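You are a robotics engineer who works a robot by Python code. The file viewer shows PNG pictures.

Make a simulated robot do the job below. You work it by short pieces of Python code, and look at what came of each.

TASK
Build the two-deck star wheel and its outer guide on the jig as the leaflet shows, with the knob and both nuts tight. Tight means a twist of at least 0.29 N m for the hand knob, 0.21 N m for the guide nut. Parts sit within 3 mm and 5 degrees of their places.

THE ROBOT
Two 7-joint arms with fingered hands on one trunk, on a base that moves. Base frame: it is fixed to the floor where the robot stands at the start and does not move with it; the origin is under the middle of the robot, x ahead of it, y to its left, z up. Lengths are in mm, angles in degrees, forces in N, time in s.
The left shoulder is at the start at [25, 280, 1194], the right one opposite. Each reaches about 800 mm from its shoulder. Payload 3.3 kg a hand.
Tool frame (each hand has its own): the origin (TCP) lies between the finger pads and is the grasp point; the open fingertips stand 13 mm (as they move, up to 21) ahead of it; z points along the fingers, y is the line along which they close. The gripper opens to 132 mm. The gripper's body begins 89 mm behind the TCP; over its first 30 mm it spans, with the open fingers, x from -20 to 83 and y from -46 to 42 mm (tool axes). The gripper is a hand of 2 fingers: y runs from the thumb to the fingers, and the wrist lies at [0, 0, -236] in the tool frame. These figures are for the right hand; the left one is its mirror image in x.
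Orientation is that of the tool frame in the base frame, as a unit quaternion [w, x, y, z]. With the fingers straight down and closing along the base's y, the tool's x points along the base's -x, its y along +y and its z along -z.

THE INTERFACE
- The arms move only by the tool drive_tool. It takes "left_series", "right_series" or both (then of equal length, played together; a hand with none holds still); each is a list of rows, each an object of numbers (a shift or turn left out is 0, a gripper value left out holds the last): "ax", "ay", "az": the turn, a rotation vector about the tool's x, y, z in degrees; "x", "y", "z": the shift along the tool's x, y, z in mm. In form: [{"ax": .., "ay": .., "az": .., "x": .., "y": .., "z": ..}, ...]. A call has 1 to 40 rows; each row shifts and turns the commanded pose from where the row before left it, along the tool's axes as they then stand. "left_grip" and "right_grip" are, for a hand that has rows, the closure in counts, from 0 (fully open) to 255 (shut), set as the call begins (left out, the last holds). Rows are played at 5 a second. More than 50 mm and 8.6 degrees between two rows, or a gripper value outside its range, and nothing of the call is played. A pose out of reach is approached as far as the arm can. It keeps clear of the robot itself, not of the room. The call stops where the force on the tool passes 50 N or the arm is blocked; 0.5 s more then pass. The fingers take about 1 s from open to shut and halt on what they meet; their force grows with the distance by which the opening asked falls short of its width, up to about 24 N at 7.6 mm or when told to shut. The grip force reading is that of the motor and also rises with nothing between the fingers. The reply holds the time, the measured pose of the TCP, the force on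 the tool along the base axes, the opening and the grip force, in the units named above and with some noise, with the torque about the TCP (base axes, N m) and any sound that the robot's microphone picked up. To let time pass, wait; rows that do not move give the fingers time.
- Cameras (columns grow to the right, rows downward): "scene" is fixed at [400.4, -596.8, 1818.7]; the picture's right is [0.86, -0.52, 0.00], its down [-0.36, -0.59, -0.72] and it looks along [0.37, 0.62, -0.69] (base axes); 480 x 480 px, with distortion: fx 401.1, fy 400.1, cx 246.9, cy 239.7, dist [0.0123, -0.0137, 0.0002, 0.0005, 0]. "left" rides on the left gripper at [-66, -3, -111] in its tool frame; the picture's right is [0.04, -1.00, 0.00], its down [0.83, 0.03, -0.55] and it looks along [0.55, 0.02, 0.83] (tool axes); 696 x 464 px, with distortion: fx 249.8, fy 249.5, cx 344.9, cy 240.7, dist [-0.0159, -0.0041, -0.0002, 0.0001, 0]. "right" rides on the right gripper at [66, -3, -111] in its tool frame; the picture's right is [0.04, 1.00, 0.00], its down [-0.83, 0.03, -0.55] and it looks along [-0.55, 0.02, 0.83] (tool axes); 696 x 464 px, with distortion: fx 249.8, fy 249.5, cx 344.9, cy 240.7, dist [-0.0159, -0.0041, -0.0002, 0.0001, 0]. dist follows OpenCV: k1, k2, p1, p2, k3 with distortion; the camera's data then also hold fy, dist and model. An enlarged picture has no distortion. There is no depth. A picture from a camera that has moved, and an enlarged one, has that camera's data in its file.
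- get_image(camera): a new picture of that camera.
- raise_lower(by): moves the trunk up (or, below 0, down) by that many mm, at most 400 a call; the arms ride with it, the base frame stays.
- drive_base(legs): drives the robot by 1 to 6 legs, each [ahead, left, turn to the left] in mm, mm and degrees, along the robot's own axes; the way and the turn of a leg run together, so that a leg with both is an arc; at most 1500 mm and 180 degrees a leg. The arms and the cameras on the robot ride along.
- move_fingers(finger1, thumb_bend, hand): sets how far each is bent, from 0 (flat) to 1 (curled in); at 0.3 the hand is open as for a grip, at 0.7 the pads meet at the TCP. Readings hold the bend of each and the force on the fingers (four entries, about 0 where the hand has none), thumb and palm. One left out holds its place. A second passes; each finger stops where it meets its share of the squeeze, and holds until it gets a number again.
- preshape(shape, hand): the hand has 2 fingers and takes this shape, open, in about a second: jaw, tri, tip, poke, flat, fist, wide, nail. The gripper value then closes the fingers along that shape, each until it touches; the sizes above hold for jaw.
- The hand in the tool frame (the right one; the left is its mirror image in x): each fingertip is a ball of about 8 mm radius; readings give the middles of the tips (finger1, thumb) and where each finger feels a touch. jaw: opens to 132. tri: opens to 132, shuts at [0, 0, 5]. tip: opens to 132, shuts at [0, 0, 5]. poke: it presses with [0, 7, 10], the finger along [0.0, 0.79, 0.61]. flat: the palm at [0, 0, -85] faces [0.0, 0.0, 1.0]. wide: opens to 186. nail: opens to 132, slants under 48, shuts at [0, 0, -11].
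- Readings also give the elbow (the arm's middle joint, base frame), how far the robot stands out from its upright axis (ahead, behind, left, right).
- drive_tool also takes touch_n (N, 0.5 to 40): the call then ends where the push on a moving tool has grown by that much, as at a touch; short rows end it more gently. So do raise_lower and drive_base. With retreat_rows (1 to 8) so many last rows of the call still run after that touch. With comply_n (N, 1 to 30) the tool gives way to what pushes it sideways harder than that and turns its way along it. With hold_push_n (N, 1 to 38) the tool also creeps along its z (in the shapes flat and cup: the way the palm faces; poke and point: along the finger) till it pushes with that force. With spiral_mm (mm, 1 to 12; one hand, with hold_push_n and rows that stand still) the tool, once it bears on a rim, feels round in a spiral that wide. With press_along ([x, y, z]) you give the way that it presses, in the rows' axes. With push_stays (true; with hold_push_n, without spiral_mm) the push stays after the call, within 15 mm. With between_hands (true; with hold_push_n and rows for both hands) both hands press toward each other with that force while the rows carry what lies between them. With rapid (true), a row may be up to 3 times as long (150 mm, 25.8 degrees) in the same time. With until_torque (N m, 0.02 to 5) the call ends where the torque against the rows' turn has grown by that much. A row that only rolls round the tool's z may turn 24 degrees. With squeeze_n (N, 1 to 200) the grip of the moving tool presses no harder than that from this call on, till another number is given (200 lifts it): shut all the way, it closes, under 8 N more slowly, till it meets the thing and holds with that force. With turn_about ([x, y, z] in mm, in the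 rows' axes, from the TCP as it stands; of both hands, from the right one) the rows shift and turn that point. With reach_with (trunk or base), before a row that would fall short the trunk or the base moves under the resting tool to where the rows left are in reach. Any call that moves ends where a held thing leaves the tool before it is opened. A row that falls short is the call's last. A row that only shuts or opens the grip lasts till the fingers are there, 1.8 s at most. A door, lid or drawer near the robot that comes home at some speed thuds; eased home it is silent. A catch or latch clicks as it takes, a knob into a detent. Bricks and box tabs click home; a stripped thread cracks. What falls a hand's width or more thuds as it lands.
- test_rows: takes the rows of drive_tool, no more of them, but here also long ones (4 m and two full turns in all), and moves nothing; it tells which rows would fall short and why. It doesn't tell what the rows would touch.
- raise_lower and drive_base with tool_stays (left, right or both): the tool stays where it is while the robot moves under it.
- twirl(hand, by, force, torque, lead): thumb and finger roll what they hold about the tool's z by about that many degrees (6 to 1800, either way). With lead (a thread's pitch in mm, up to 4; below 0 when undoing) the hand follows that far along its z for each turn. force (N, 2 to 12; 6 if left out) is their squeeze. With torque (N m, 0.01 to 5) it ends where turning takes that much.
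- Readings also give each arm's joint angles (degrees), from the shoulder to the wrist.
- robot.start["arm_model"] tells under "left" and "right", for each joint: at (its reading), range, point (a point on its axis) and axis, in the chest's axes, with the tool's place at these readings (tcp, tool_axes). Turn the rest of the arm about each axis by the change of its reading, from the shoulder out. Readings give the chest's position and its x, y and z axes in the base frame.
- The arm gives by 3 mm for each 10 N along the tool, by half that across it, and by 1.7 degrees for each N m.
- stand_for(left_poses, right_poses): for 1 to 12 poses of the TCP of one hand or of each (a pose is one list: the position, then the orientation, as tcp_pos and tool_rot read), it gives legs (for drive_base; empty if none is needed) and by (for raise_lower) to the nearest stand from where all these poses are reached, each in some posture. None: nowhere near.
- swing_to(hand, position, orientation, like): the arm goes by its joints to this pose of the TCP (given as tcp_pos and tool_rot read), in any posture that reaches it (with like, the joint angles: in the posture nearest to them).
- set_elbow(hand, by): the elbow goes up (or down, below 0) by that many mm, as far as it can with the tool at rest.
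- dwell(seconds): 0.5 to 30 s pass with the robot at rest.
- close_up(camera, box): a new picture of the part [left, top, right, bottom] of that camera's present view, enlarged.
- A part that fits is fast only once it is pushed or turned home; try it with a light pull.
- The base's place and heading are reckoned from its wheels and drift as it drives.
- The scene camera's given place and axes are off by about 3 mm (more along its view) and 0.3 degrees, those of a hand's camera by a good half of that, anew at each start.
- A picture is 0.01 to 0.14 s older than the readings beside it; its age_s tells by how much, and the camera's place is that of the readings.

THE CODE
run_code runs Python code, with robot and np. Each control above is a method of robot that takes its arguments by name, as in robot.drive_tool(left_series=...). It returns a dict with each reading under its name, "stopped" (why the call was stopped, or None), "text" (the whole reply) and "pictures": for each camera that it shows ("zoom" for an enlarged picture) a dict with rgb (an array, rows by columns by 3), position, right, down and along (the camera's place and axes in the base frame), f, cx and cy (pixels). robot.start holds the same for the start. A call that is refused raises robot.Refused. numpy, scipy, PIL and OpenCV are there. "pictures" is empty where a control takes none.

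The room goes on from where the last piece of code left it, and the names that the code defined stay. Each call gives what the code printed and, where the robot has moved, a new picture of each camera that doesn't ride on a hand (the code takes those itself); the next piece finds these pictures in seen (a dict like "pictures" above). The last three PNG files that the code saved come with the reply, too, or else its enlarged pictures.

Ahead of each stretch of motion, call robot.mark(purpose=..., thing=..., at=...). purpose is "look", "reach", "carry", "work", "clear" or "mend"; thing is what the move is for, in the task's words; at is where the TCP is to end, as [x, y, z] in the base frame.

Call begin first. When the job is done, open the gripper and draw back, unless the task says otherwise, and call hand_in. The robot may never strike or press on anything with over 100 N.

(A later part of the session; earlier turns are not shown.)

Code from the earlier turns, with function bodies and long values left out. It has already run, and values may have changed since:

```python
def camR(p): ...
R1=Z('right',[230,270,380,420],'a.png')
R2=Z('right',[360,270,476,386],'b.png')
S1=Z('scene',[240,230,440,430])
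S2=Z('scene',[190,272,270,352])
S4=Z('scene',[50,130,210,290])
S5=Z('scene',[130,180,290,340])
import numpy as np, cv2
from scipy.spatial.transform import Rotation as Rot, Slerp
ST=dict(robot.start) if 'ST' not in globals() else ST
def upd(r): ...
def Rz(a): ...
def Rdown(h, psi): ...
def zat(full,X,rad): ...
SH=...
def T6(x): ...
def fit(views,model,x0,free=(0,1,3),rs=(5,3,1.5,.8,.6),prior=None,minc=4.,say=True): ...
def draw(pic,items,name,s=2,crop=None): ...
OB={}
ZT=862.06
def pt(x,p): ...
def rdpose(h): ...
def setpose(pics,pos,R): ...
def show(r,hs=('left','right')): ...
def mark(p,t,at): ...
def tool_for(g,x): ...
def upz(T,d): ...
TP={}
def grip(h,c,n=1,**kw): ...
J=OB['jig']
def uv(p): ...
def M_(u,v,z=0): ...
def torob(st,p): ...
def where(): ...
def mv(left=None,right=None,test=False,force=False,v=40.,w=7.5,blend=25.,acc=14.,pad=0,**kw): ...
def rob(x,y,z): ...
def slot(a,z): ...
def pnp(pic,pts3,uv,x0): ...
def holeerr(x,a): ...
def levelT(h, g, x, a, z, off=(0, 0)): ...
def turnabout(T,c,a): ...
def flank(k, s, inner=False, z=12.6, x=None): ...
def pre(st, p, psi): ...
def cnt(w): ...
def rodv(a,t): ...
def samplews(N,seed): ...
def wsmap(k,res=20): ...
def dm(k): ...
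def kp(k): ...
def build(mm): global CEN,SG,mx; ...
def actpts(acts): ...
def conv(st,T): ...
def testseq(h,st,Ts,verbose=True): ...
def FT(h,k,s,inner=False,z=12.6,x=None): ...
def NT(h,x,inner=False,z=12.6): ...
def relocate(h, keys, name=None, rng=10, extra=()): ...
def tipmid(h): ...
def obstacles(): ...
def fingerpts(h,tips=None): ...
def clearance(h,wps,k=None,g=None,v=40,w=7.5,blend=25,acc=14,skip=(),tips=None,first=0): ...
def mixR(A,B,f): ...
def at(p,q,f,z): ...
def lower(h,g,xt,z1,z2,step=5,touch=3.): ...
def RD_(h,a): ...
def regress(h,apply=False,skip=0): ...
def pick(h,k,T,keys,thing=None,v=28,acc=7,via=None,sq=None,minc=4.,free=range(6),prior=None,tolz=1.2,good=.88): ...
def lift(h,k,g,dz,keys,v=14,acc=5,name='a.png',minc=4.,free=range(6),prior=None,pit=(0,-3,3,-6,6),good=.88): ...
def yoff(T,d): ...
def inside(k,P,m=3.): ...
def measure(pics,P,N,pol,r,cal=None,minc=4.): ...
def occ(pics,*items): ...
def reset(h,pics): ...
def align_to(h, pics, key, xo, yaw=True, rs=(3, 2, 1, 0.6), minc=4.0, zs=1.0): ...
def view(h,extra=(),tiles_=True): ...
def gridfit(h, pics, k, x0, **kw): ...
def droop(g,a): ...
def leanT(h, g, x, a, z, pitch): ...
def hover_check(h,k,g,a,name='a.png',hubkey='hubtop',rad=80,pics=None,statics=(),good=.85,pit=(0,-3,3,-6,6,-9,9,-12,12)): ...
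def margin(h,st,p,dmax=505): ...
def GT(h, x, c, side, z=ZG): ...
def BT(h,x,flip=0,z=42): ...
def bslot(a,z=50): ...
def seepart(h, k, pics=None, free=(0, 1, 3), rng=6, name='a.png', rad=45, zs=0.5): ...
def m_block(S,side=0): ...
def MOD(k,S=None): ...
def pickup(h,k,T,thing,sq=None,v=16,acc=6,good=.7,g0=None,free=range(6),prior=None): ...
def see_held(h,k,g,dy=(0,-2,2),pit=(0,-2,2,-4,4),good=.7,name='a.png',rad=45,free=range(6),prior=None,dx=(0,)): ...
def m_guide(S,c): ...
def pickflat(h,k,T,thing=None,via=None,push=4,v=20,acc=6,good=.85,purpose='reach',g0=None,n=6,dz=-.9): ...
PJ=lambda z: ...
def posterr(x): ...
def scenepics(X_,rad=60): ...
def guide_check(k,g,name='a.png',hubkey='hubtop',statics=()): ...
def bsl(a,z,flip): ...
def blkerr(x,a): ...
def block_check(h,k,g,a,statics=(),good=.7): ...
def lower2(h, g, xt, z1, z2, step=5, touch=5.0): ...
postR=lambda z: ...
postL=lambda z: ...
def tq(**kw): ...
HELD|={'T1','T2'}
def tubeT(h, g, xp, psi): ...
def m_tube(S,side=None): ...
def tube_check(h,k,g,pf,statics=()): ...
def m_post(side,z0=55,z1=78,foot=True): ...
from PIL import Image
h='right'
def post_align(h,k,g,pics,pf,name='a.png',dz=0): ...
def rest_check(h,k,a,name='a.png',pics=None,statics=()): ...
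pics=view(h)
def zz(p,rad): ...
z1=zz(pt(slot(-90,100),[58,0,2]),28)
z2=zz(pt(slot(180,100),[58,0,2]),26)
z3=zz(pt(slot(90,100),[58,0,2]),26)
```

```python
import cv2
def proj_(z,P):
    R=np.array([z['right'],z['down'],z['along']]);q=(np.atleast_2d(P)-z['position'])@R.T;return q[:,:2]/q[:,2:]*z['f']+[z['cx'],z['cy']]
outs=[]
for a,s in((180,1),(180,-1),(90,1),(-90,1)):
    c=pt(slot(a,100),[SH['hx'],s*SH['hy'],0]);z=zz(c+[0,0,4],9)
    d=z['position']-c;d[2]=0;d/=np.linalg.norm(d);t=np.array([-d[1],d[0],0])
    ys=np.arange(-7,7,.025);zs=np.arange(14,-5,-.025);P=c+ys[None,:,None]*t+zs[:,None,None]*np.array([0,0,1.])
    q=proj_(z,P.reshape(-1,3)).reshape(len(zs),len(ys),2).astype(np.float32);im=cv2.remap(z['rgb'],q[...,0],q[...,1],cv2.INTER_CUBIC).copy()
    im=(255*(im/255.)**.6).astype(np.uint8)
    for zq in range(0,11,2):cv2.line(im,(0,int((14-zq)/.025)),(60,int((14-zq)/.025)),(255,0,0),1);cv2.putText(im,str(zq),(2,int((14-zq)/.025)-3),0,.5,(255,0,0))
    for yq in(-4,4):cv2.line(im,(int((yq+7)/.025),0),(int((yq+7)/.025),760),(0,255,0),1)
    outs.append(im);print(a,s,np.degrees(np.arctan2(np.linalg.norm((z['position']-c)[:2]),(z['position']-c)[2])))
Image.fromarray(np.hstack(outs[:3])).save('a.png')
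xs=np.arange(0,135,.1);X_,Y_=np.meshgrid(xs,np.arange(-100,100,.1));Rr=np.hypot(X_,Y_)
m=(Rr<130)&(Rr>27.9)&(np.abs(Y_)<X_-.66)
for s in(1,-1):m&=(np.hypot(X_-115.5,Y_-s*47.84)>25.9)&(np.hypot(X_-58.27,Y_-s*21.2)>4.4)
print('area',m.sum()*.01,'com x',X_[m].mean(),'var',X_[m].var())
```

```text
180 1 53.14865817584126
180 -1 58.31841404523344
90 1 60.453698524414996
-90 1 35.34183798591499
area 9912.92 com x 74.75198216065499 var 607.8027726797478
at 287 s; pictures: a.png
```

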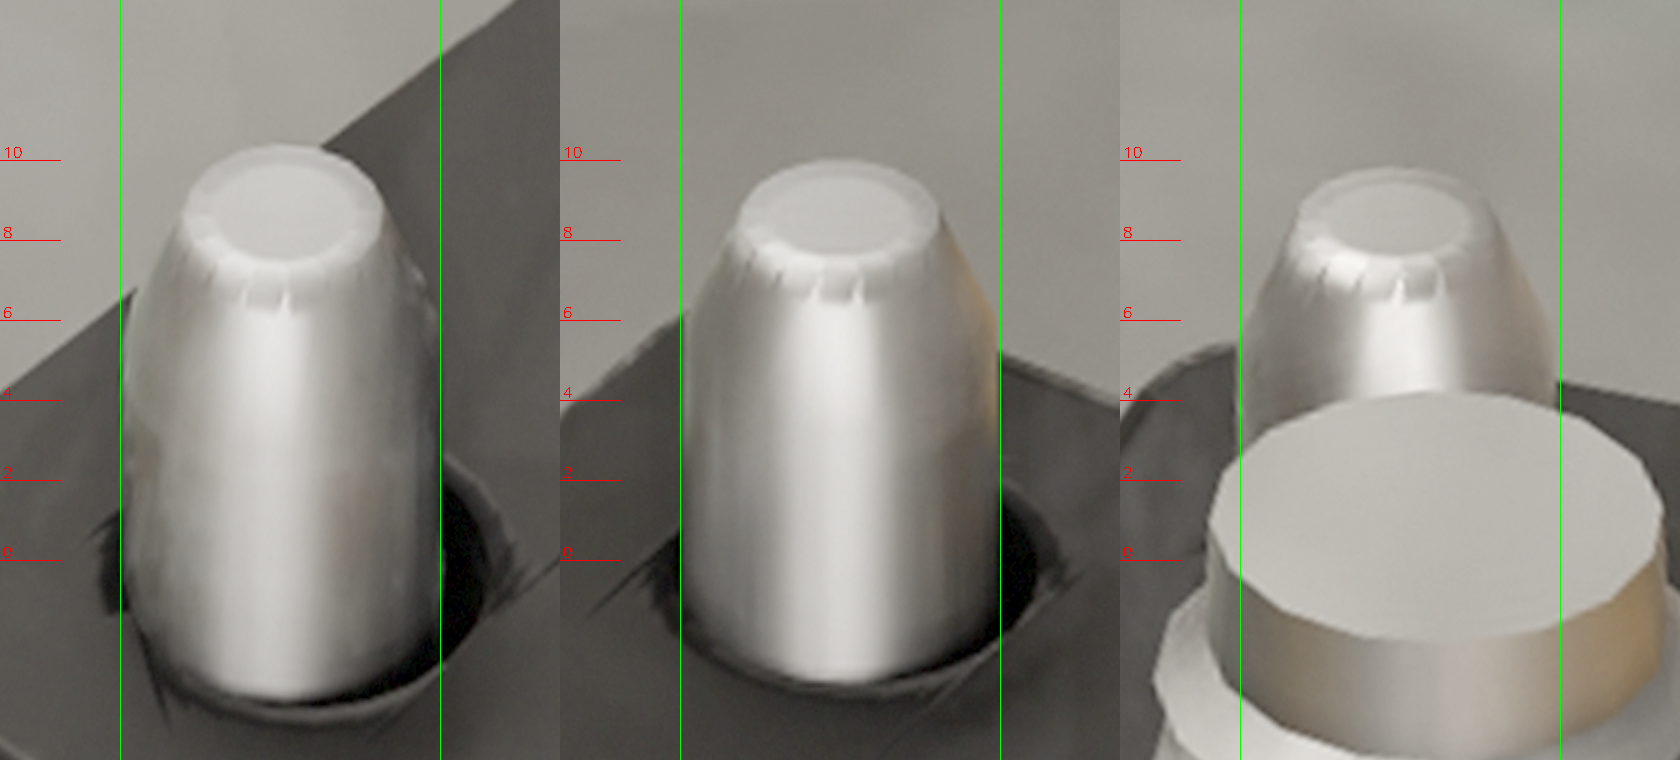

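```python
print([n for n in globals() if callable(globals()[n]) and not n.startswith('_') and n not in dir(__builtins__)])
def ray_(p,px,zh):
    # undistort pixel of a raw hand picture and hit the plane z=zh
    q=cv2.undistortPoints(np.array([[px]],float),np.array([[249.8,0,344.9],[0,249.5,240.7],[0,0,1]]),np.array([-0.0159,-0.0041,-0.0002,0.0001,0]))[0,0]
    d=np.array(p['right'])*q[0]+np.array(p['down'])*q[1]+np.array(p['along']);return p['position']+d*(ZT+zh-p['position'][2])/d[2]
h1=ray_(pics[0],(416,28),18);h2=ray_(pics[0],(461,77),18);print(uv(h1),uv(h2),np.linalg.norm(h1-h2))
d=h1-h2;yaw=np.degrees(np.arctan2(d[1],d[0]))-90;c=(h1+h2)/2
x0=np.array([0,0,0,yaw,6,0.]);x0[:3]=c-T6(x0)[0]@[SH['hx'],0,10];print(x0)
occ(pics)
x,O=fit(pics,MOD('W2'),x0,free=range(6),rs=(5,3,2,1,.6));print(uv(x[:3]),x[2]-ZT)
for p in([19.7,19.7,0],[19.7,-19.7,0],[92,92,0],[92,-92,0],[128,22,0],[128,-22,0],[105,77,0],[105,-77,0]):print(p,uv(pt(x,p)),round(pt(x,p)[2]-ZT,1))
draw(pics[0],[(MOD('W2'),x,O[0])],'a.png',s=2)
sp=scenepics([pt(x,[80,0,10])],90);draw(sp[0],[(MOD('W2'),x)],'b.png',s=2)
```

```text
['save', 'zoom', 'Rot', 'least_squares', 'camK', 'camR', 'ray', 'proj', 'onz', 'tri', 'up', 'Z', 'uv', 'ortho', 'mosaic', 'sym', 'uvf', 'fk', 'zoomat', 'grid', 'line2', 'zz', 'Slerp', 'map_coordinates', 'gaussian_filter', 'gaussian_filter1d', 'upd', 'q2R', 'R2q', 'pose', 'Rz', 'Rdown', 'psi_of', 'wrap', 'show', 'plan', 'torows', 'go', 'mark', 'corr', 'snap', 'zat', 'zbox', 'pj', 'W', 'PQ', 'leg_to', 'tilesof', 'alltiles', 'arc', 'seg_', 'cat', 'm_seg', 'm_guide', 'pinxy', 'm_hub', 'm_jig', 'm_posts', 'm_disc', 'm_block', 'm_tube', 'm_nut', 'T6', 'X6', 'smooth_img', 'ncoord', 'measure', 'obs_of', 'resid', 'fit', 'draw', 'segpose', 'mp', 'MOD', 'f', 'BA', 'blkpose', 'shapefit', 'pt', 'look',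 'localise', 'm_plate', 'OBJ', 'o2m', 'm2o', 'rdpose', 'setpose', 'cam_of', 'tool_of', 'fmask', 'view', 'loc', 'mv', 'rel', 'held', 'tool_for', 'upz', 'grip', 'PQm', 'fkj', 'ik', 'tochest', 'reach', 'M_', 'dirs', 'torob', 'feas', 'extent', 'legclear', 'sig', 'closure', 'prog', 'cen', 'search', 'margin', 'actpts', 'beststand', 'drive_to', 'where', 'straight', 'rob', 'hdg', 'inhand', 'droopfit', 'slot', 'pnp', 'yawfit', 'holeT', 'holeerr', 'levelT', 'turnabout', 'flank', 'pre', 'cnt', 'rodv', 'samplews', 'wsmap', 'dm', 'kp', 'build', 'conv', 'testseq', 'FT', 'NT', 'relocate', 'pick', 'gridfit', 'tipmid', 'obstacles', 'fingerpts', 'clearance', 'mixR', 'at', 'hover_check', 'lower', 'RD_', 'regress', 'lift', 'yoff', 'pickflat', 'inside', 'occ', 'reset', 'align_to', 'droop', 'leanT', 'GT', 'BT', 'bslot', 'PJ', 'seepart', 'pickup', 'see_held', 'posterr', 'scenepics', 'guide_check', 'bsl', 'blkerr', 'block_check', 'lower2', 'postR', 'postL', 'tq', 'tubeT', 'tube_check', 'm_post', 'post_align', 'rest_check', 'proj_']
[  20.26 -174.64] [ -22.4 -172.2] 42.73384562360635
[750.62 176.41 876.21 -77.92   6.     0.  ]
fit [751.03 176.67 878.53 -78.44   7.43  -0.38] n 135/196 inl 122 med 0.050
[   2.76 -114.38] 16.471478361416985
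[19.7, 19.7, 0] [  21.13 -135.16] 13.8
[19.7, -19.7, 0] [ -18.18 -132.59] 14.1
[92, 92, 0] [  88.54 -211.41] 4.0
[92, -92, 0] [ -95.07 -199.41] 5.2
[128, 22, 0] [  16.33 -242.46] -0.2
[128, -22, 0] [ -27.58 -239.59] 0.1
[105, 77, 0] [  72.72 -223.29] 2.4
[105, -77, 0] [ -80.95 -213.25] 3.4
at 287 s; pictures: a.png, b.png
```

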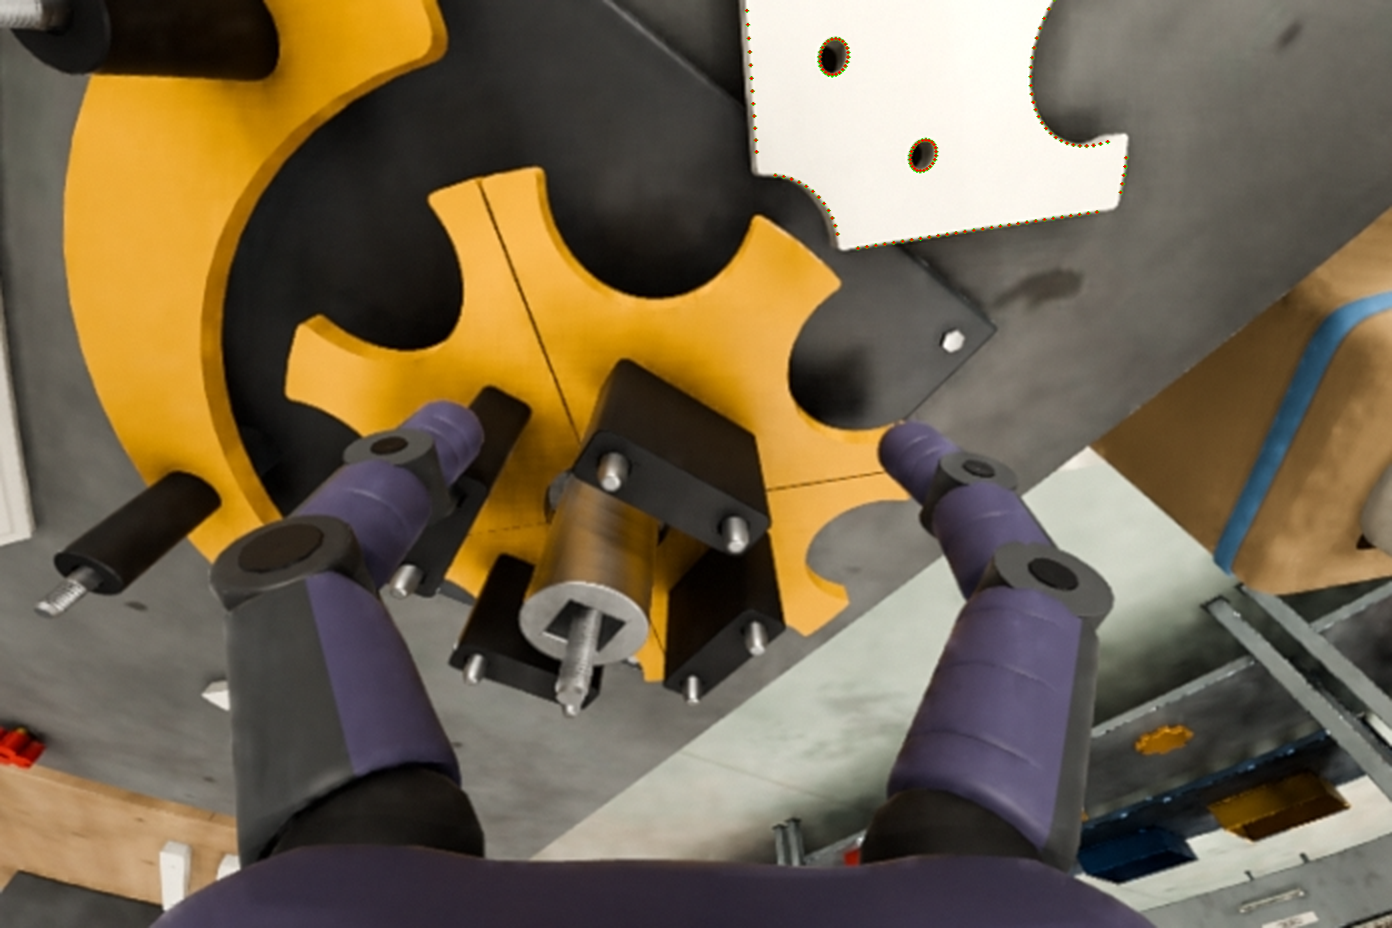

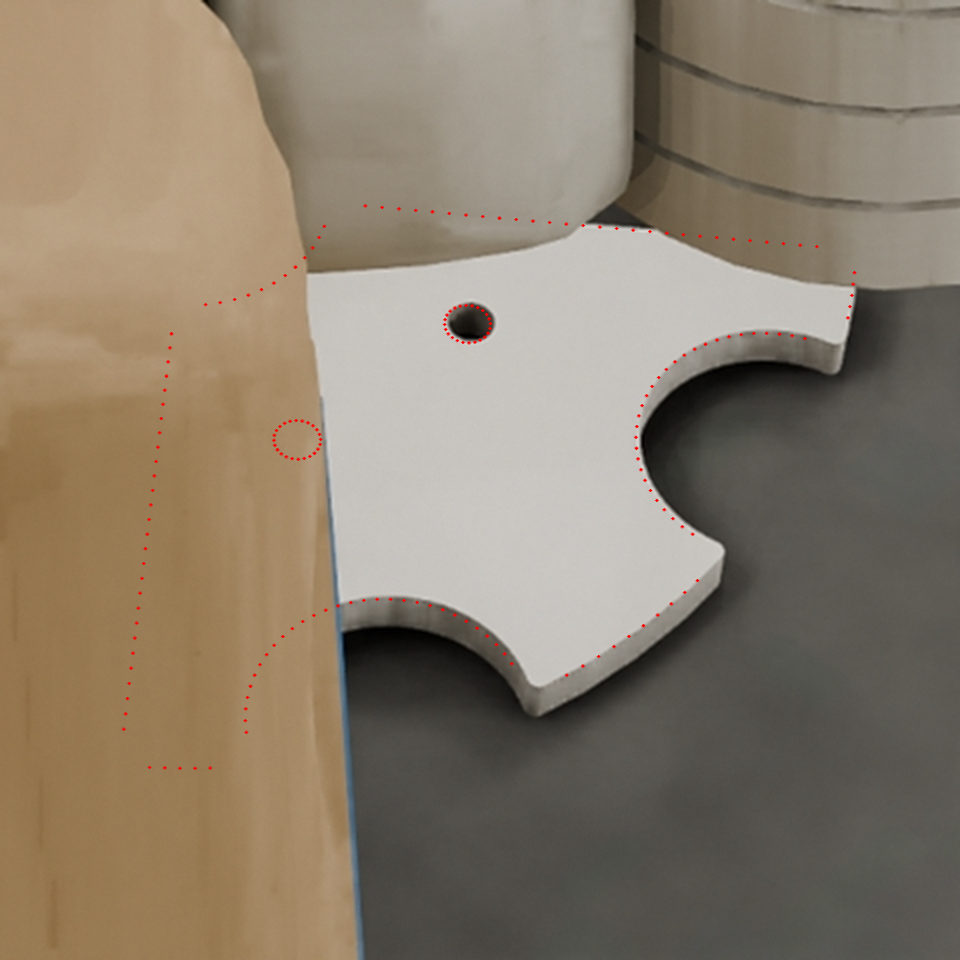

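```python
OB['W2']=x.copy();xF=x.copy()
def flankT(h,x,s,ax=50.,z=12.9,inner=False):
    A=np.array([ax,s*(ax-.7)]);pc=np.array([115.5,-s*47.84]);d=(pc-A)/np.linalg.norm(pc-A);B=pc-SH['pW']*d;c=(A+B)/2
    az=np.degrees(np.arctan2(d[1],d[0]))+s*90+(180 if inner else 0)
    return pt(x,[c[0],c[1],z]),T6(x)[0]@Rdown(h,az)
T=flankT(h,xF,1,z=11.);print(uv(T[0]),T[0][2]-ZT,torob(where(),uv(T[0])))
p0=TP[h];Tz=lambda T,d:(T[0]-T[1][:,2]*d,T[1])
wp=[(M_(13,-150,108),mixR(p0[1],T[1],.6)),Tz(T,34)]
HELD.add('W2');clearance(h,wp+[T],first=1);HELD.discard('W2')
print(tq(right=wp+[T],v=24,acc=7))
# could the left fingertips reach the inner end of the right segment from this stand?
def tiltT(h,p,az,tilt,cam=1):
    # tool at p, coming from table azimuth az, leaning 'tilt' from upright, closing axis level, camera on top (cam=1)
    R=RD_(h,az+(180 if cam==1 else 0));a=Rz(J[3]+az)@np.array([0,1.,0]);return p,Rot.from_rotvec(a*np.radians(tilt)).as_matrix()@R
for az in(70,90,110,130):
  for tl in(35,50):
    for cam in(1,-1):
        L=tiltT('left',pt(slot(-90,110),[36,0,12]),az,tl,cam);print(az,tl,cam,end=' ');t=testseq('left',None,[(rob(380,150,175),mixR(TP['left'][1],L[1],.6)),upz(L,30),L],verbose=False);print(t[:170])
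```

```text
[   9.22 -191.27] 17.53941178215848 [ 297.76 -241.72]
clearance {'fingers': (10.4, 'B2', 1)}
(True, '11 rows; every row is in reach')
70 35 1 left hand would fall short: row 2, 3 (row 2: joint 3 at its end (1 is at the shoulder); short by 254.0 mm and 48.0 degrees; no clear posture reaches the last pose from he
70 35 -1 left hand would fall short: row 2, 3 (row 2: the arm would meet the robot's body; short by 160.0 mm and 13.0 degrees; no clear posture reaches the last pose from here; it
70 50 1 left hand would fall short: row 1, 2, 3 (row 1: joint 3, 5 at its end (1 is at the shoulder); short by 47.0 mm and 16.0 degrees; no clear posture reaches the last pose fr
70 50 -1 left hand would fall short: row 2, 3 (row 2: joint 3 at its end (1 is at the shoulder); short by 171.0 mm and 17.0 degrees; no clear posture reaches the last pose from he
90 35 1 left hand would fall short: row 2, 3 (row 2: the arm would meet the robot's body; short by 188.0 mm and 40.0 degrees; no clear posture reaches the last pose from here; it
90 35 -1 left hand would fall short: row 2, 3 (row 2: the arm would meet the robot's body; short by 104.0 mm and 7.0 degrees; no clear posture reaches the last pose from here; it 
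90 50 1 left hand would fall short: row 1, 2, 3 (row 1: joint 3 at its end (1 is at the shoulder); short by 48.0 mm and 20.0 degrees; no clear posture reaches the last pose from 
90 50 -1 left hand would fall short: row 2, 3 (row 2: the arm would meet the robot's body; short by 101.0 mm and 8.0 degrees; no clear posture reaches the last pose from here; it 
110 35 1 left hand would fall short: row 2, 3 (row 2: the arm would meet the robot's body; short by 90.0 mm and 22.0 degrees; no clear posture reaches the last pose from here; it 
110 35 -1 left hand would fall short: row 2, 3 (row 2: the arm would meet the robot's body; short by 38.0 mm and 2.0 degrees; no clear posture reaches the last pose from here; it d
110 50 1 left hand would fall short: row 1, 2, 3 (row 1: joint 3 at its end (1 is at the shoulder); short by 31.0 mm and 15.0 degrees; the last pose is in reach with the trunk mov
110 50 -1 left hand would fall short: row 2, 3 (row 2: the arm would meet the robot's body; short by 21.0 mm and 1.0 degrees; the last pose is in reach with the trunk moved by -50.
130 35 1 every row is in reach
130 35 -1 every row is in reach
130 50 1 every row is in reach
130 50 -1 every row is in reach
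at 287 s; pictures: scene
```

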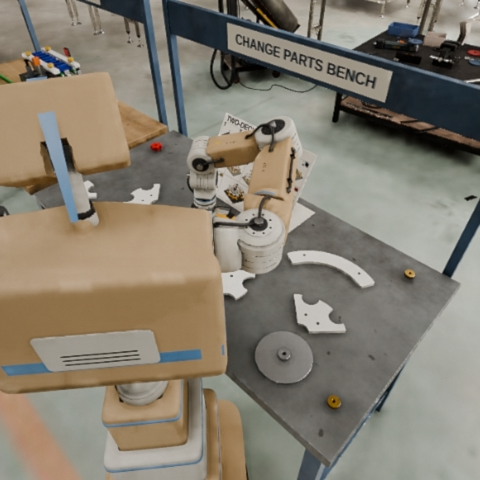

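```python
mark('mend','white segment',T[0])
r=mv(right=wp,v=28,acc=8)
pics=view(h);reset(h,pics);occ(pics)
x,g_,Oy=gridfit(h,pics,'W2',xF,dy=(0,-2,2),dx=(0,-2,2),good=.85);print(x-xF)
T=flankT(h,x,1,z=11.);Tt=[T[0]+T[1]@np.array([0,s*60.5,5]) for s in(1,-1)];print([(uv(q),round(q[2]-ZT,1)) for q in Tt])
draw(pics[0],[(MOD('W2'),x,Oy),(MOD('plate'),OB['plate'])],'a.png',s=2)
```

```text
9 rows t 289.4 stopped: None
right [779.65 101.59 913.1 ] psi -44.0 F [-0.2, -0.1, 0.4] T [-0.04, 0.02, -0.02] w 103.7 gf 0.2 tips [[-0.3, 59.8, 4.4], [-0.7, -60.3, 5.2]] ff [0.0, 0.0] q [93, 41, -120, 127, -60, -20, 8]
  > right joints allow a turn about the tool's z of: [160.0, -180.0]
  > stops so far: 1, the hardest at 53 N
fit [751.36 178.04 877.68 -78.32   7.17  -0.34] inl 167/182 start (0, 0, 0, 0) above bench 15.62 origin in tool [-69.48 -33.59  46.07]
[ 0.33  1.36 -0.85  0.12 -0.26  0.04]
[(array([ -42.14, -219.72]), np.float64(8.2)), (array([  62.27, -159.08]), np.float64(16.0))]
at 289 s; pictures: scene, a.png
```

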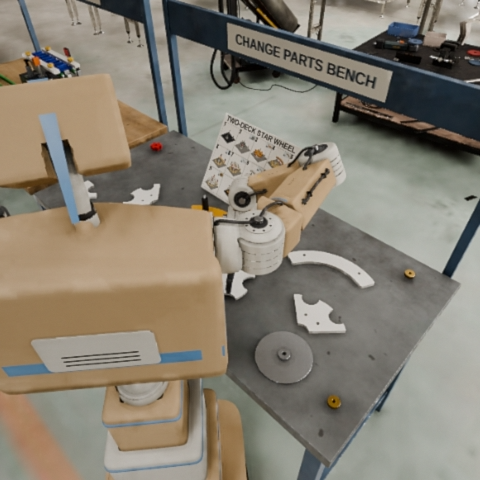

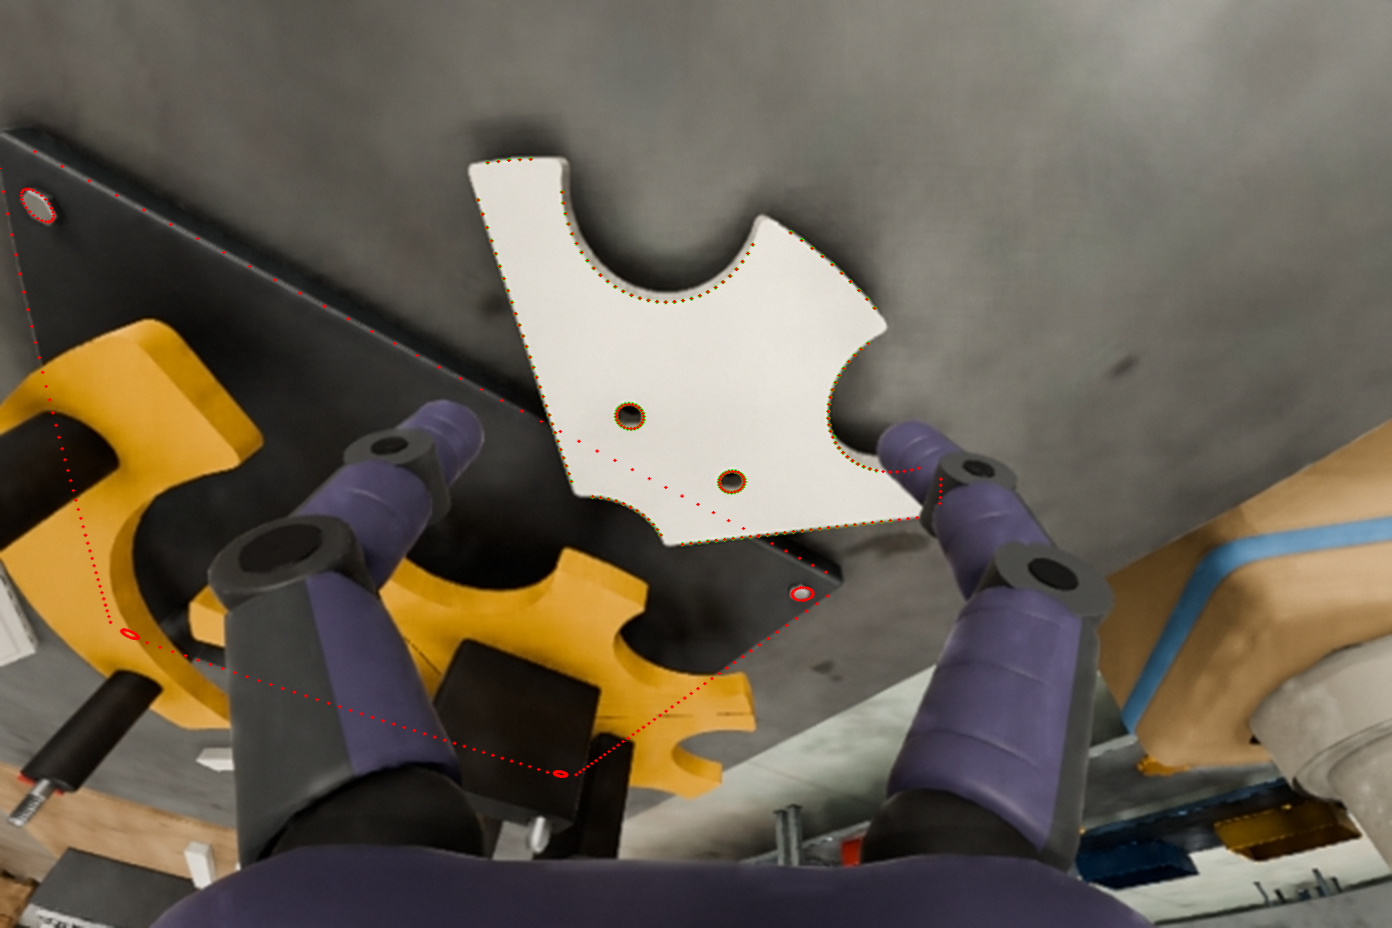

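```python
OB['W2']=x.copy()
T=flankT(h,x,1,z=10.8)
r=mv(right=[Tz(T,16),T],v=14,acc=5,blend=8)
r=grip(h,255,n=4)
if ST[h+'_grip_force']<21:r=grip(h,255)
pics=view(h);reset(h,pics);occ(pics)
x,gW2,Oy=gridfit(h,pics,'W2',OB['W2'],dy=(0,-2,2,-4,4),dx=(0,-2,2),yaws=(0,-3,3),good=.85);HELD.add('W2')
R_,t_=T6(x);print([R_.T@(TP[h][0]+TP[h][1]@np.array(q)-t_) for q in ST['right_fingertips']])
draw(pics[0],[(MOD('W2'),x,Oy)],'a.png',s=1.5)
```

```text
6 rows t 290.8 stopped: None
right [779.3 105.7 878.9] psi -44.4 F [0.5, -0.7, 0.5] T [-0.01, 0.01, -0.01] w 103.7 gf 0.1 tips [[-0.3, 59.8, 4.4], [-0.7, -60.3, 5.2]] ff [0.1, 0.0] q [86, 40, -120, 120, -55, -23, 3]
  > right joints allow a turn about the tool's z of: [170.0, -180.0]
  > stops so far: 1, the hardest at 53 N
t 292.6 stopped: None
right [779.4 105.6 879. ] psi -44.4 F [-0.1, -0.4, -0.3] T [-0.01, -0.03, 0.0] w 80.3 gf 24.5 tips [[-0.4, 46.6, 5.0], [0.1, -52.8, 5.2]] ff [22.8, 22.3] q [86, 40, -120, 120, -55, -23, 3]
  > left_mean force: [-0.12, -0.03, 0.07]
  > right_mean force: [0.16, -0.05, -0.07]
  > right_touch: [[0.2, 42.7, 4.8], [1.0, -47.9, 2.9]]
  > right joints allow a turn about the tool's z of: [170.0, -180.0]
  > stops so far: 1, the hardest at 53 N
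fit [754.   180.21 878.36 -78.07   7.38  -0.46] inl 141/155 start (0, 0, 0, 0) above bench 16.30 origin in tool [-69.32 -36.21  10.93]
[array([103.19, -30.98,   6.06]), array([48.73, 52.18,  5.47])]
at 293 s; pictures: scene, a.png
```

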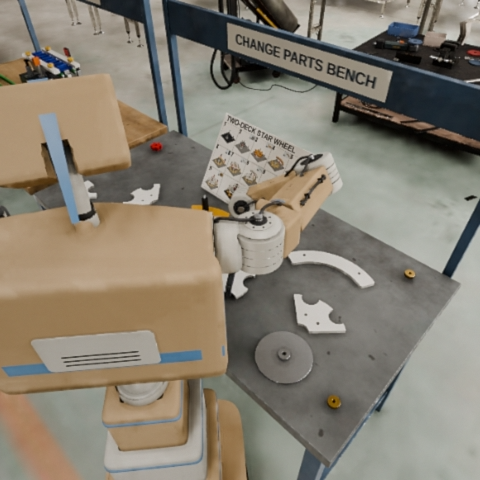

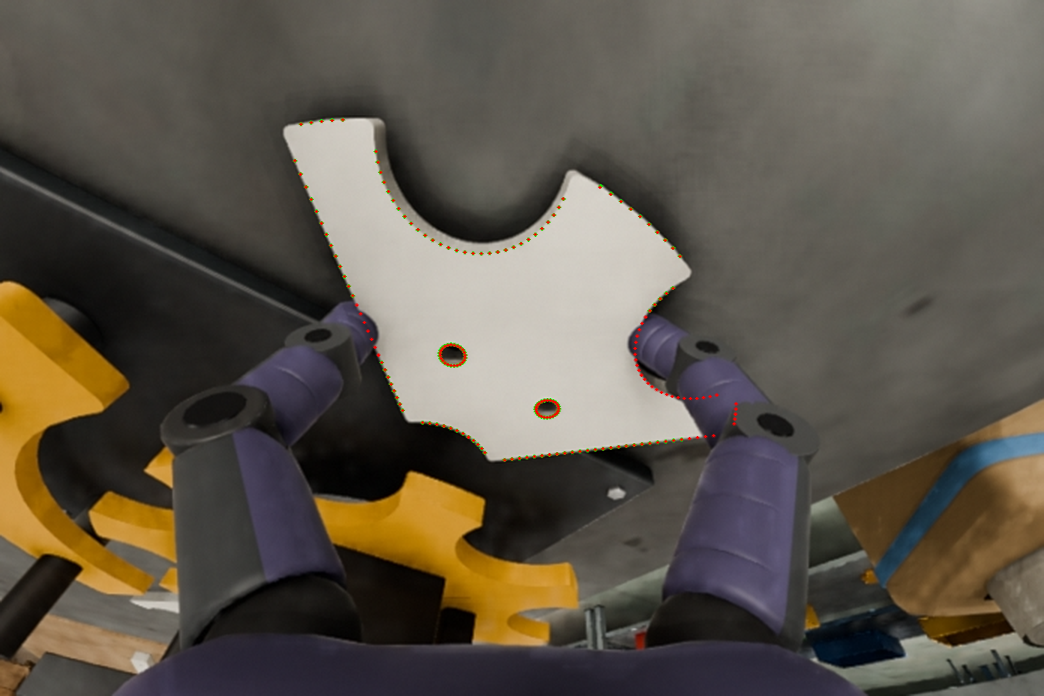

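```python
g=gW2;p0=TP[h];Th=tool_for(g,slot(-90,118));out=Rz(J[3])@np.array([0,-1.,0])
wp=[(p0[0]+out*14+[0,0,14],p0[1]),(p0[0]+out*16+[0,0,62],mixR(p0[1],Th[1],.6)),(p0[0]+out*-12+[0,0,122],Th[1]),upz(Th,9),Th]
print(clearance(h,wp[:-1],'W2',g,first=12))
mark('mend','white segment',tool_for(g,slot(-90,100))[0])
r=mv(right=wp,v=24,acc=6,blend=18)
x,gW2,pics=hover_check(h,'W2',g,-90,pit=(0,-2,2,-4,4))
```

```text
clearance {'fingers': (26.5, 'pin', 59), 'part': (16.8, 'Y3', 12)}
16.8
15 rows t 296.1 stopped: None
right [746.31 212.77 991.3 ] psi -41.7 F [0.6, -0.6, -1.2] T [0.02, -0.04, 0.02] w 80.1 gf 24.0 tips [[-0.4, 46.6, 5.0], [0.1, -52.8, 5.2]] ff [22.9, 22.1] q [103, 17, -113, 99, -69, 9, 6]
  > right_touch: [[0.5, 42.7, 5.1], [1.0, -48.1, 3.0]]
  > right joints allow a turn about the tool's z of: [170.0, -190.0]
  > stops so far: 1, the hardest at 53 N
fit [718.05 285.75 978.58 -75.29  -1.43   1.22] inl 128/152 start (0, 0, 0, 0) above bench 116.52 origin in tool [-68.77 -36.58  13.17]
fit [718.19 286.1  892.9   15.31   0.     0.  ] n 100/200 inl 62 med 0.151
  shift [ 0.11 -0.   -0.84]
holes (radial, across, height): [  0.48  -0.85 117.58] [  0.06  -0.83 116.68] pitch -1.4 roll 1.2
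at 296 s; pictures: scene, a.png
```

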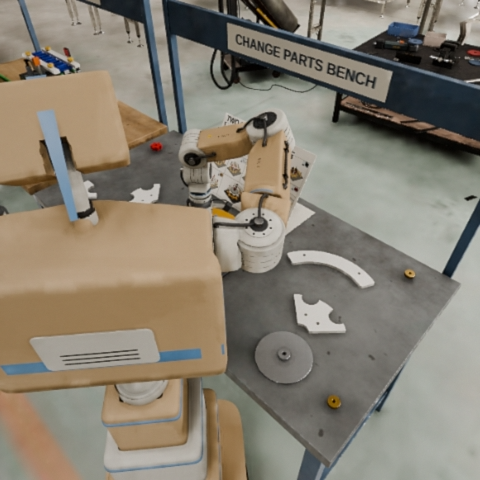

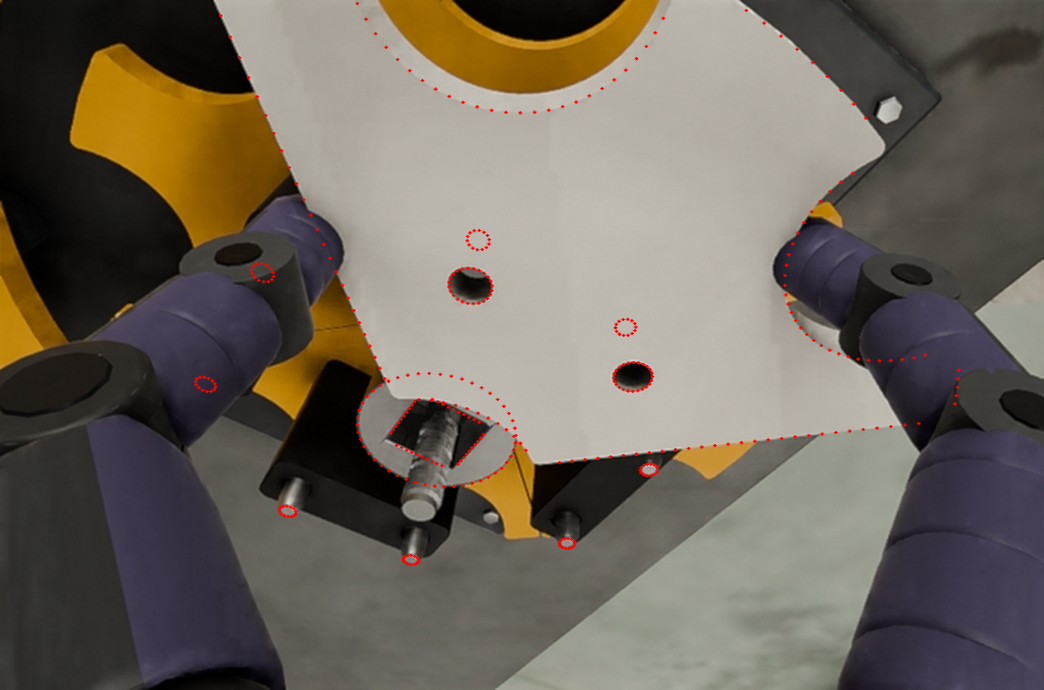

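```python
g=gW2
r,zb=lower2(h,g,slot(-90,100),112.5,99.3,step=3.5,touch=5.)
x,g_,pics=hover_check(h,'W2',g,-90,pit=(0,-2,2,-4,4),name='b.png')
mark('work','white segment',TP[h][0])
r=upd(robot.drive_tool(right_series=[dict(x=0)]*6,hold_push_n=10));TP[h]=rdpose(h);show(r,(h,))
x,g_,pics=hover_check(h,'W2',g_,-90,pit=(0,-2,2,-4,4))
```

```text
t 297.8 stopped: None
right [746.53 214.57 972.5 ] psi -40.8 F [0.3, -0.9, 0.6] T [-0.01, -0.05, 0.02] w 80.0 gf 24.0 tips [[-0.4, 46.6, 5.0], [0.1, -52.8, 5.2]] ff [23.4, 22.3] q [100, 19, -114, 99, -66, 6, 4]
  > right_touch: [[0.8, 43.6, 5.3], [1.0, -48.1, 2.9]]
  > right joints allow a turn about the tool's z of: [170.0, -190.0]
  > stops so far: 1, the hardest at 53 N
part bottom by readings 99.7
fit [717.39 286.26 962.27 -74.52   0.49  -0.02] inl 129/152 start (0, 0, 0, 0) above bench 100.21 origin in tool [-68.64 -36.47  12.52]
fit [717.07 286.03 892.19  15.29   0.     0.  ] n 157/200 inl 130 med 0.109
  shift [ 1.23  0.07 -0.13]
holes (radial, across, height): [-0.22  0.57 99.57] [-0.07  0.57 99.58] pitch 0.5 roll -0.0
t 299.1 stopped: None
right [748.96 216.14 969.9 ] psi -40.8 F [0.0, -1.5, 7.7] T [0.07, -0.12, 0.0] w 79.6 gf 23.6 tips [[-0.3, 47.6, 5.0], [0.3, -52.3, 4.9]] ff [23.9, 22.1] q [100, 19, -114, 98, -66, 6, 4]
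  > left_mean force: [0.1, -0.04, 0.17]
  > right_mean force: [-0.35, -1.33, 6.44]
  > right_touch: [[-0.2, 44.1, 4.9], [0.7, -47.4, 3.2]]
  > right joints allow a turn about the tool's z of: [170.0, -190.0]
  > stops so far: 1, the hardest at 53 N
fit [719.32 287.54 962.64 -74.69   1.08   0.04] inl 132/152 start (0, 0, 0, 0) above bench 100.58 origin in tool [-68.42 -36.01  10.93]
fit [719.05 287.1  892.06  15.25   0.     0.  ] n 157/200 inl 124 med 0.099
  shift [-0.75 -1.    0.  ]
holes (radial, across, height): [-0.38  0.44 99.49] [-0.33  0.44 99.46] pitch 1.1 roll 0.0
at 299 s; pictures: scene, b.png, a.png
```

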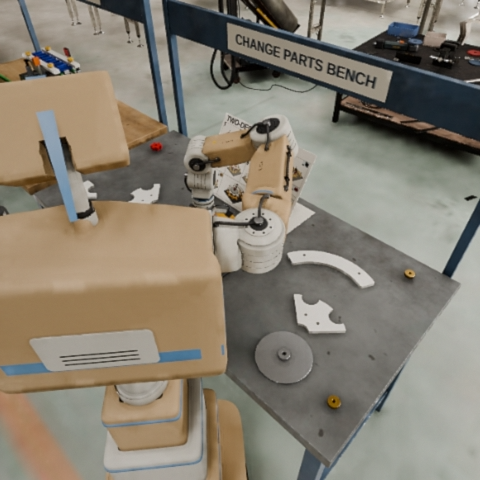

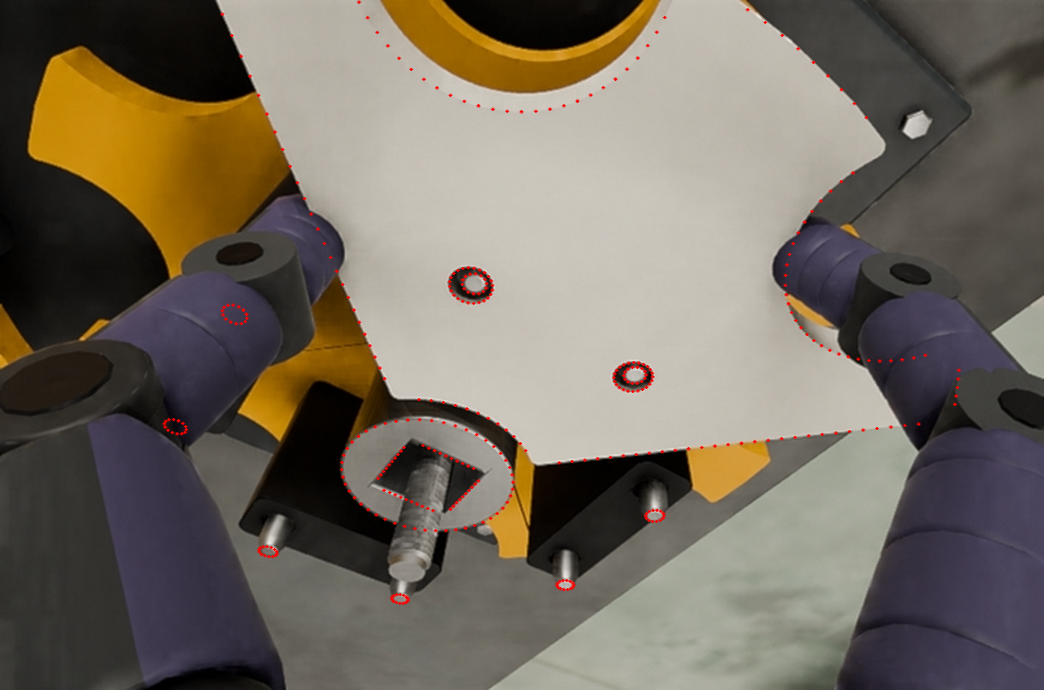

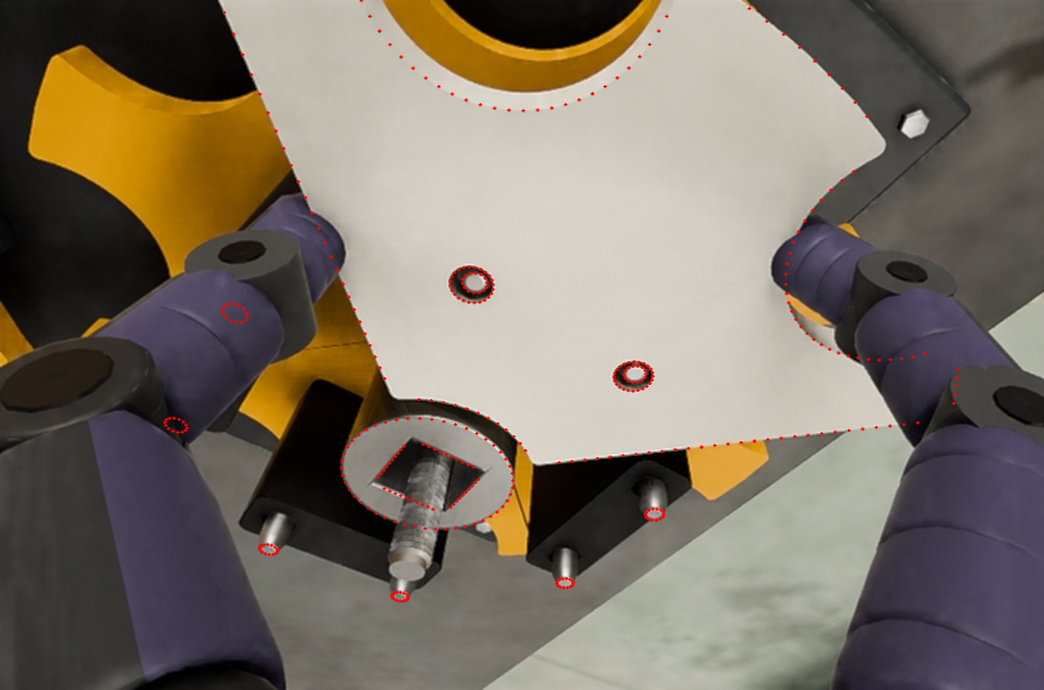

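```python
gW2=g_
r=upd(robot.drive_tool(right_series=[dict(z=-1.5),dict(z=-1.5),dict(z=-1.5),dict(x=0),dict(x=0),dict(x=0)]));TP[h]=rdpose(h);show(r,(h,))
x,g_,pics=hover_check(h,'W2',gW2,-90,pit=(0,-2,2,-4,4))
```

```text
t 301.0 stopped: None
right [748.12 213.65 972.7 ] psi -40.8 F [-4.1, 2.4, -0.7] T [0.05, 0.03, 0.02] w 78.9 gf 24.2 tips [[0.9, 46.4, 4.4], [0.1, -52.1, 5.3]] ff [22.8, 22.8] q [100, 20, -114, 99, -66, 6, 4]
  > left_mean force: [0.02, 0.15, 0.18]
  > right_mean force: [-1.5, 0.39, -0.96]
  > right_touch: [[0.2, 43.9, 4.0], [1.4, -46.9, 3.9]]
  > right joints allow a turn about the tool's z of: [170.0, -190.0]
  > stops so far: 1, the hardest at 53 N
fit [718.74 285.5  963.27 -74.48   0.62  -0.06] inl 130/153 start (0, 0, 0, 0) above bench 101.21 origin in tool [-68.44 -35.55  12.45]
fit [718.35 285.7  893.28  15.5    0.     0.  ] n 159/200 inl 120 med 0.114
  shift [-0.05  0.4  -1.22]
holes (radial, across, height): [ 0.29  0.34 99.34] [ 0.3   0.34 99.38] pitch 0.6 roll -0.1
at 301 s; pictures: scene, a.png
```

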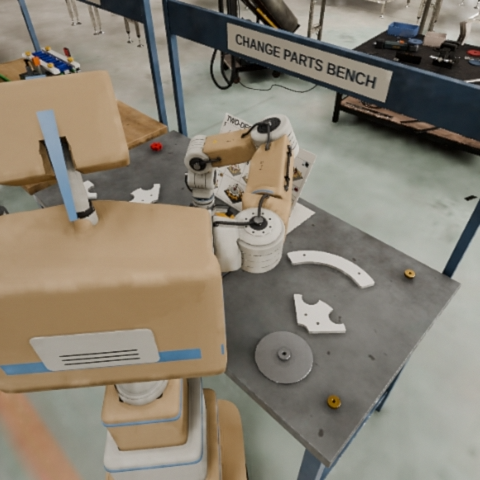

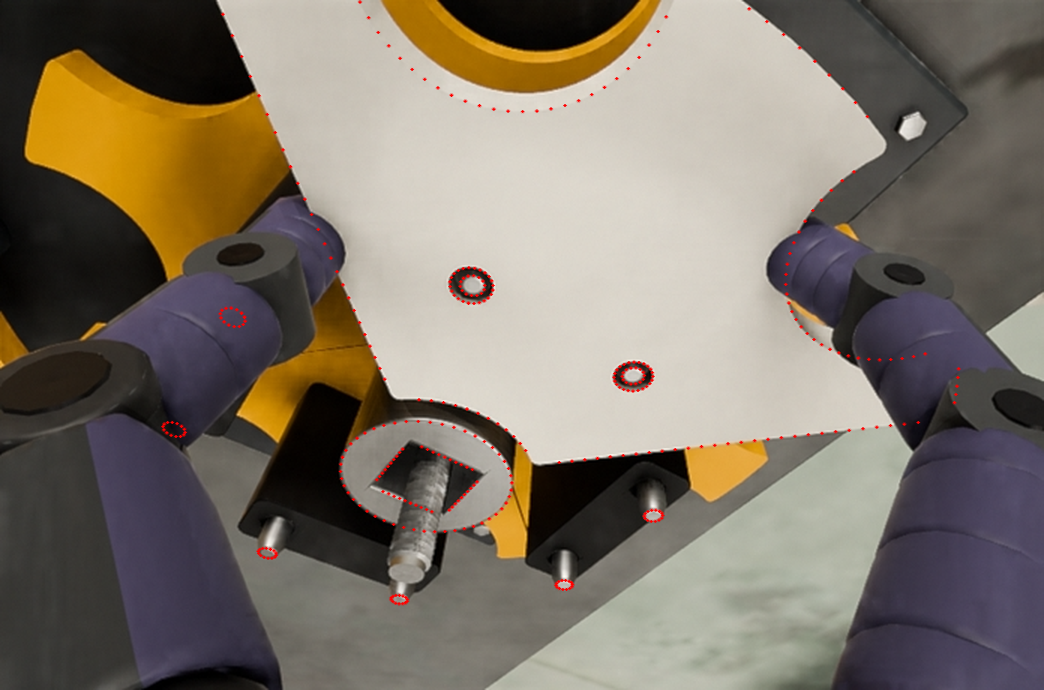

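```python
r=upd(robot.drive_tool(right_series=[dict(z=-1.25),dict(z=-1.25),dict(x=0),dict(x=0),dict(x=0)]));TP[h]=rdpose(h);show(r,(h,))
x,g_,pics=hover_check(h,'W2',g_,-90,pit=(0,-2,2,-4,4))
```

```text
t 302.0 stopped: None
right [748.44 214.64 972.9 ] psi -40.7 F [-3.8, 3.6, -3.1] T [0.03, 0.01, 0.05] w 78.9 gf 23.8 tips [[0.9, 46.4, 4.4], [0.1, -52.1, 5.3]] ff [22.8, 23.3] q [100, 20, -114, 99, -66, 6, 4]
  > left_mean force: [-0.04, 0.14, 0.06]
  > right_mean force: [-4.12, 3.49, -2.8]
  > right_touch: [[0.3, 43.6, 4.6], [0.5, -47.0, 3.0]]
  > right joints allow a turn about the tool's z of: [170.0, -190.0]
  > stops so far: 1, the hardest at 53 N
fit [718.31 285.92 962.17 -74.4   -0.11   0.26] inl 132/153 start (-2, 0, 0, -4) above bench 100.11 origin in tool [-68.4  -35.55  13.46]
fit [717.76 286.31 892.26  15.58   0.     0.  ] n 159/200 inl 121 med 0.117
  shift [ 0.54 -0.21 -0.2 ]
holes (radial, across, height): [  0.52   0.44 100.12] [ 0.53  0.44 99.93] pitch -0.1 roll 0.3
at 302 s; pictures: scene, a.png
```

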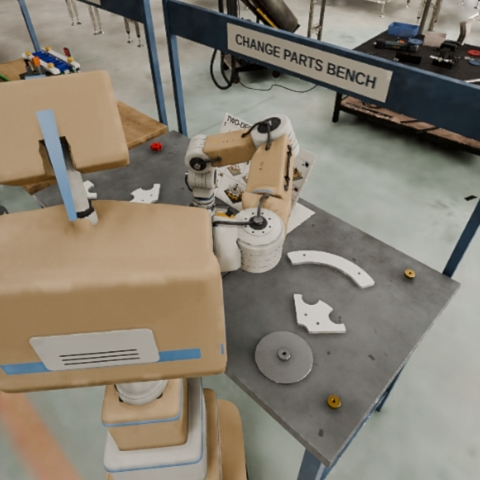

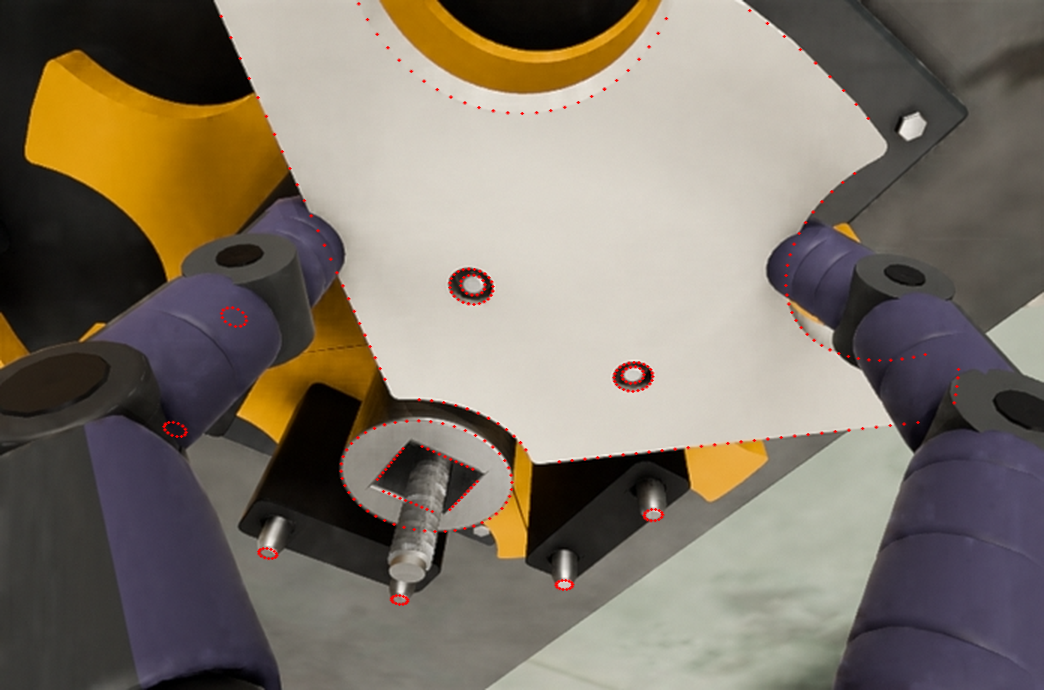

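```python
gW2=g_
TP['left']=rdpose('left')
def tipT(h,uvp,ztip,az,tilt,cam=-1):
    # closed fingertips' ball centres over table point uvp, their lowest point at height ztip
    p,R=tiltT(h,M_(uvp[0],uvp[1],ztip+8),az,tilt,cam);return p-R@np.array([0,0,5.]),R
L=tipT('left',(18,-39),110,130,40)
p0=TP['left'];wl=[(rob(395,130,185),mixR(p0[1],L[1],.65)),upz(L,42),upz(L,16)]
print(np.degrees(np.linalg.norm(Rot.from_matrix(L[1]@p0[1].T).as_rotvec())))
print(tq(left=wl+[L],v=34,w=7))
print(clearance('left',wl,tips=[[0,8,5],[0,-9,5]]))
Fl=fingerpts('left',[[0,8,5],[0,-9,5]]);Fr=fingerpts('right')
A_=Fl[:,:3]@L[1].T+L[0];B_=Fr[:,:3]@TP['right'][1].T+TP['right'][0]
print((np.linalg.norm(A_[:,None]-B_[None],axis=2)-Fl[:,3,None]-Fr[None,:,3]).min())
```

```text
41.301338437848216
(True, '20 rows; every row is in reach')
clearance {'fingers': (20.0, 'stud', 48)}
20.0
16.90607992872406
at 302 s; pictures: scene
```

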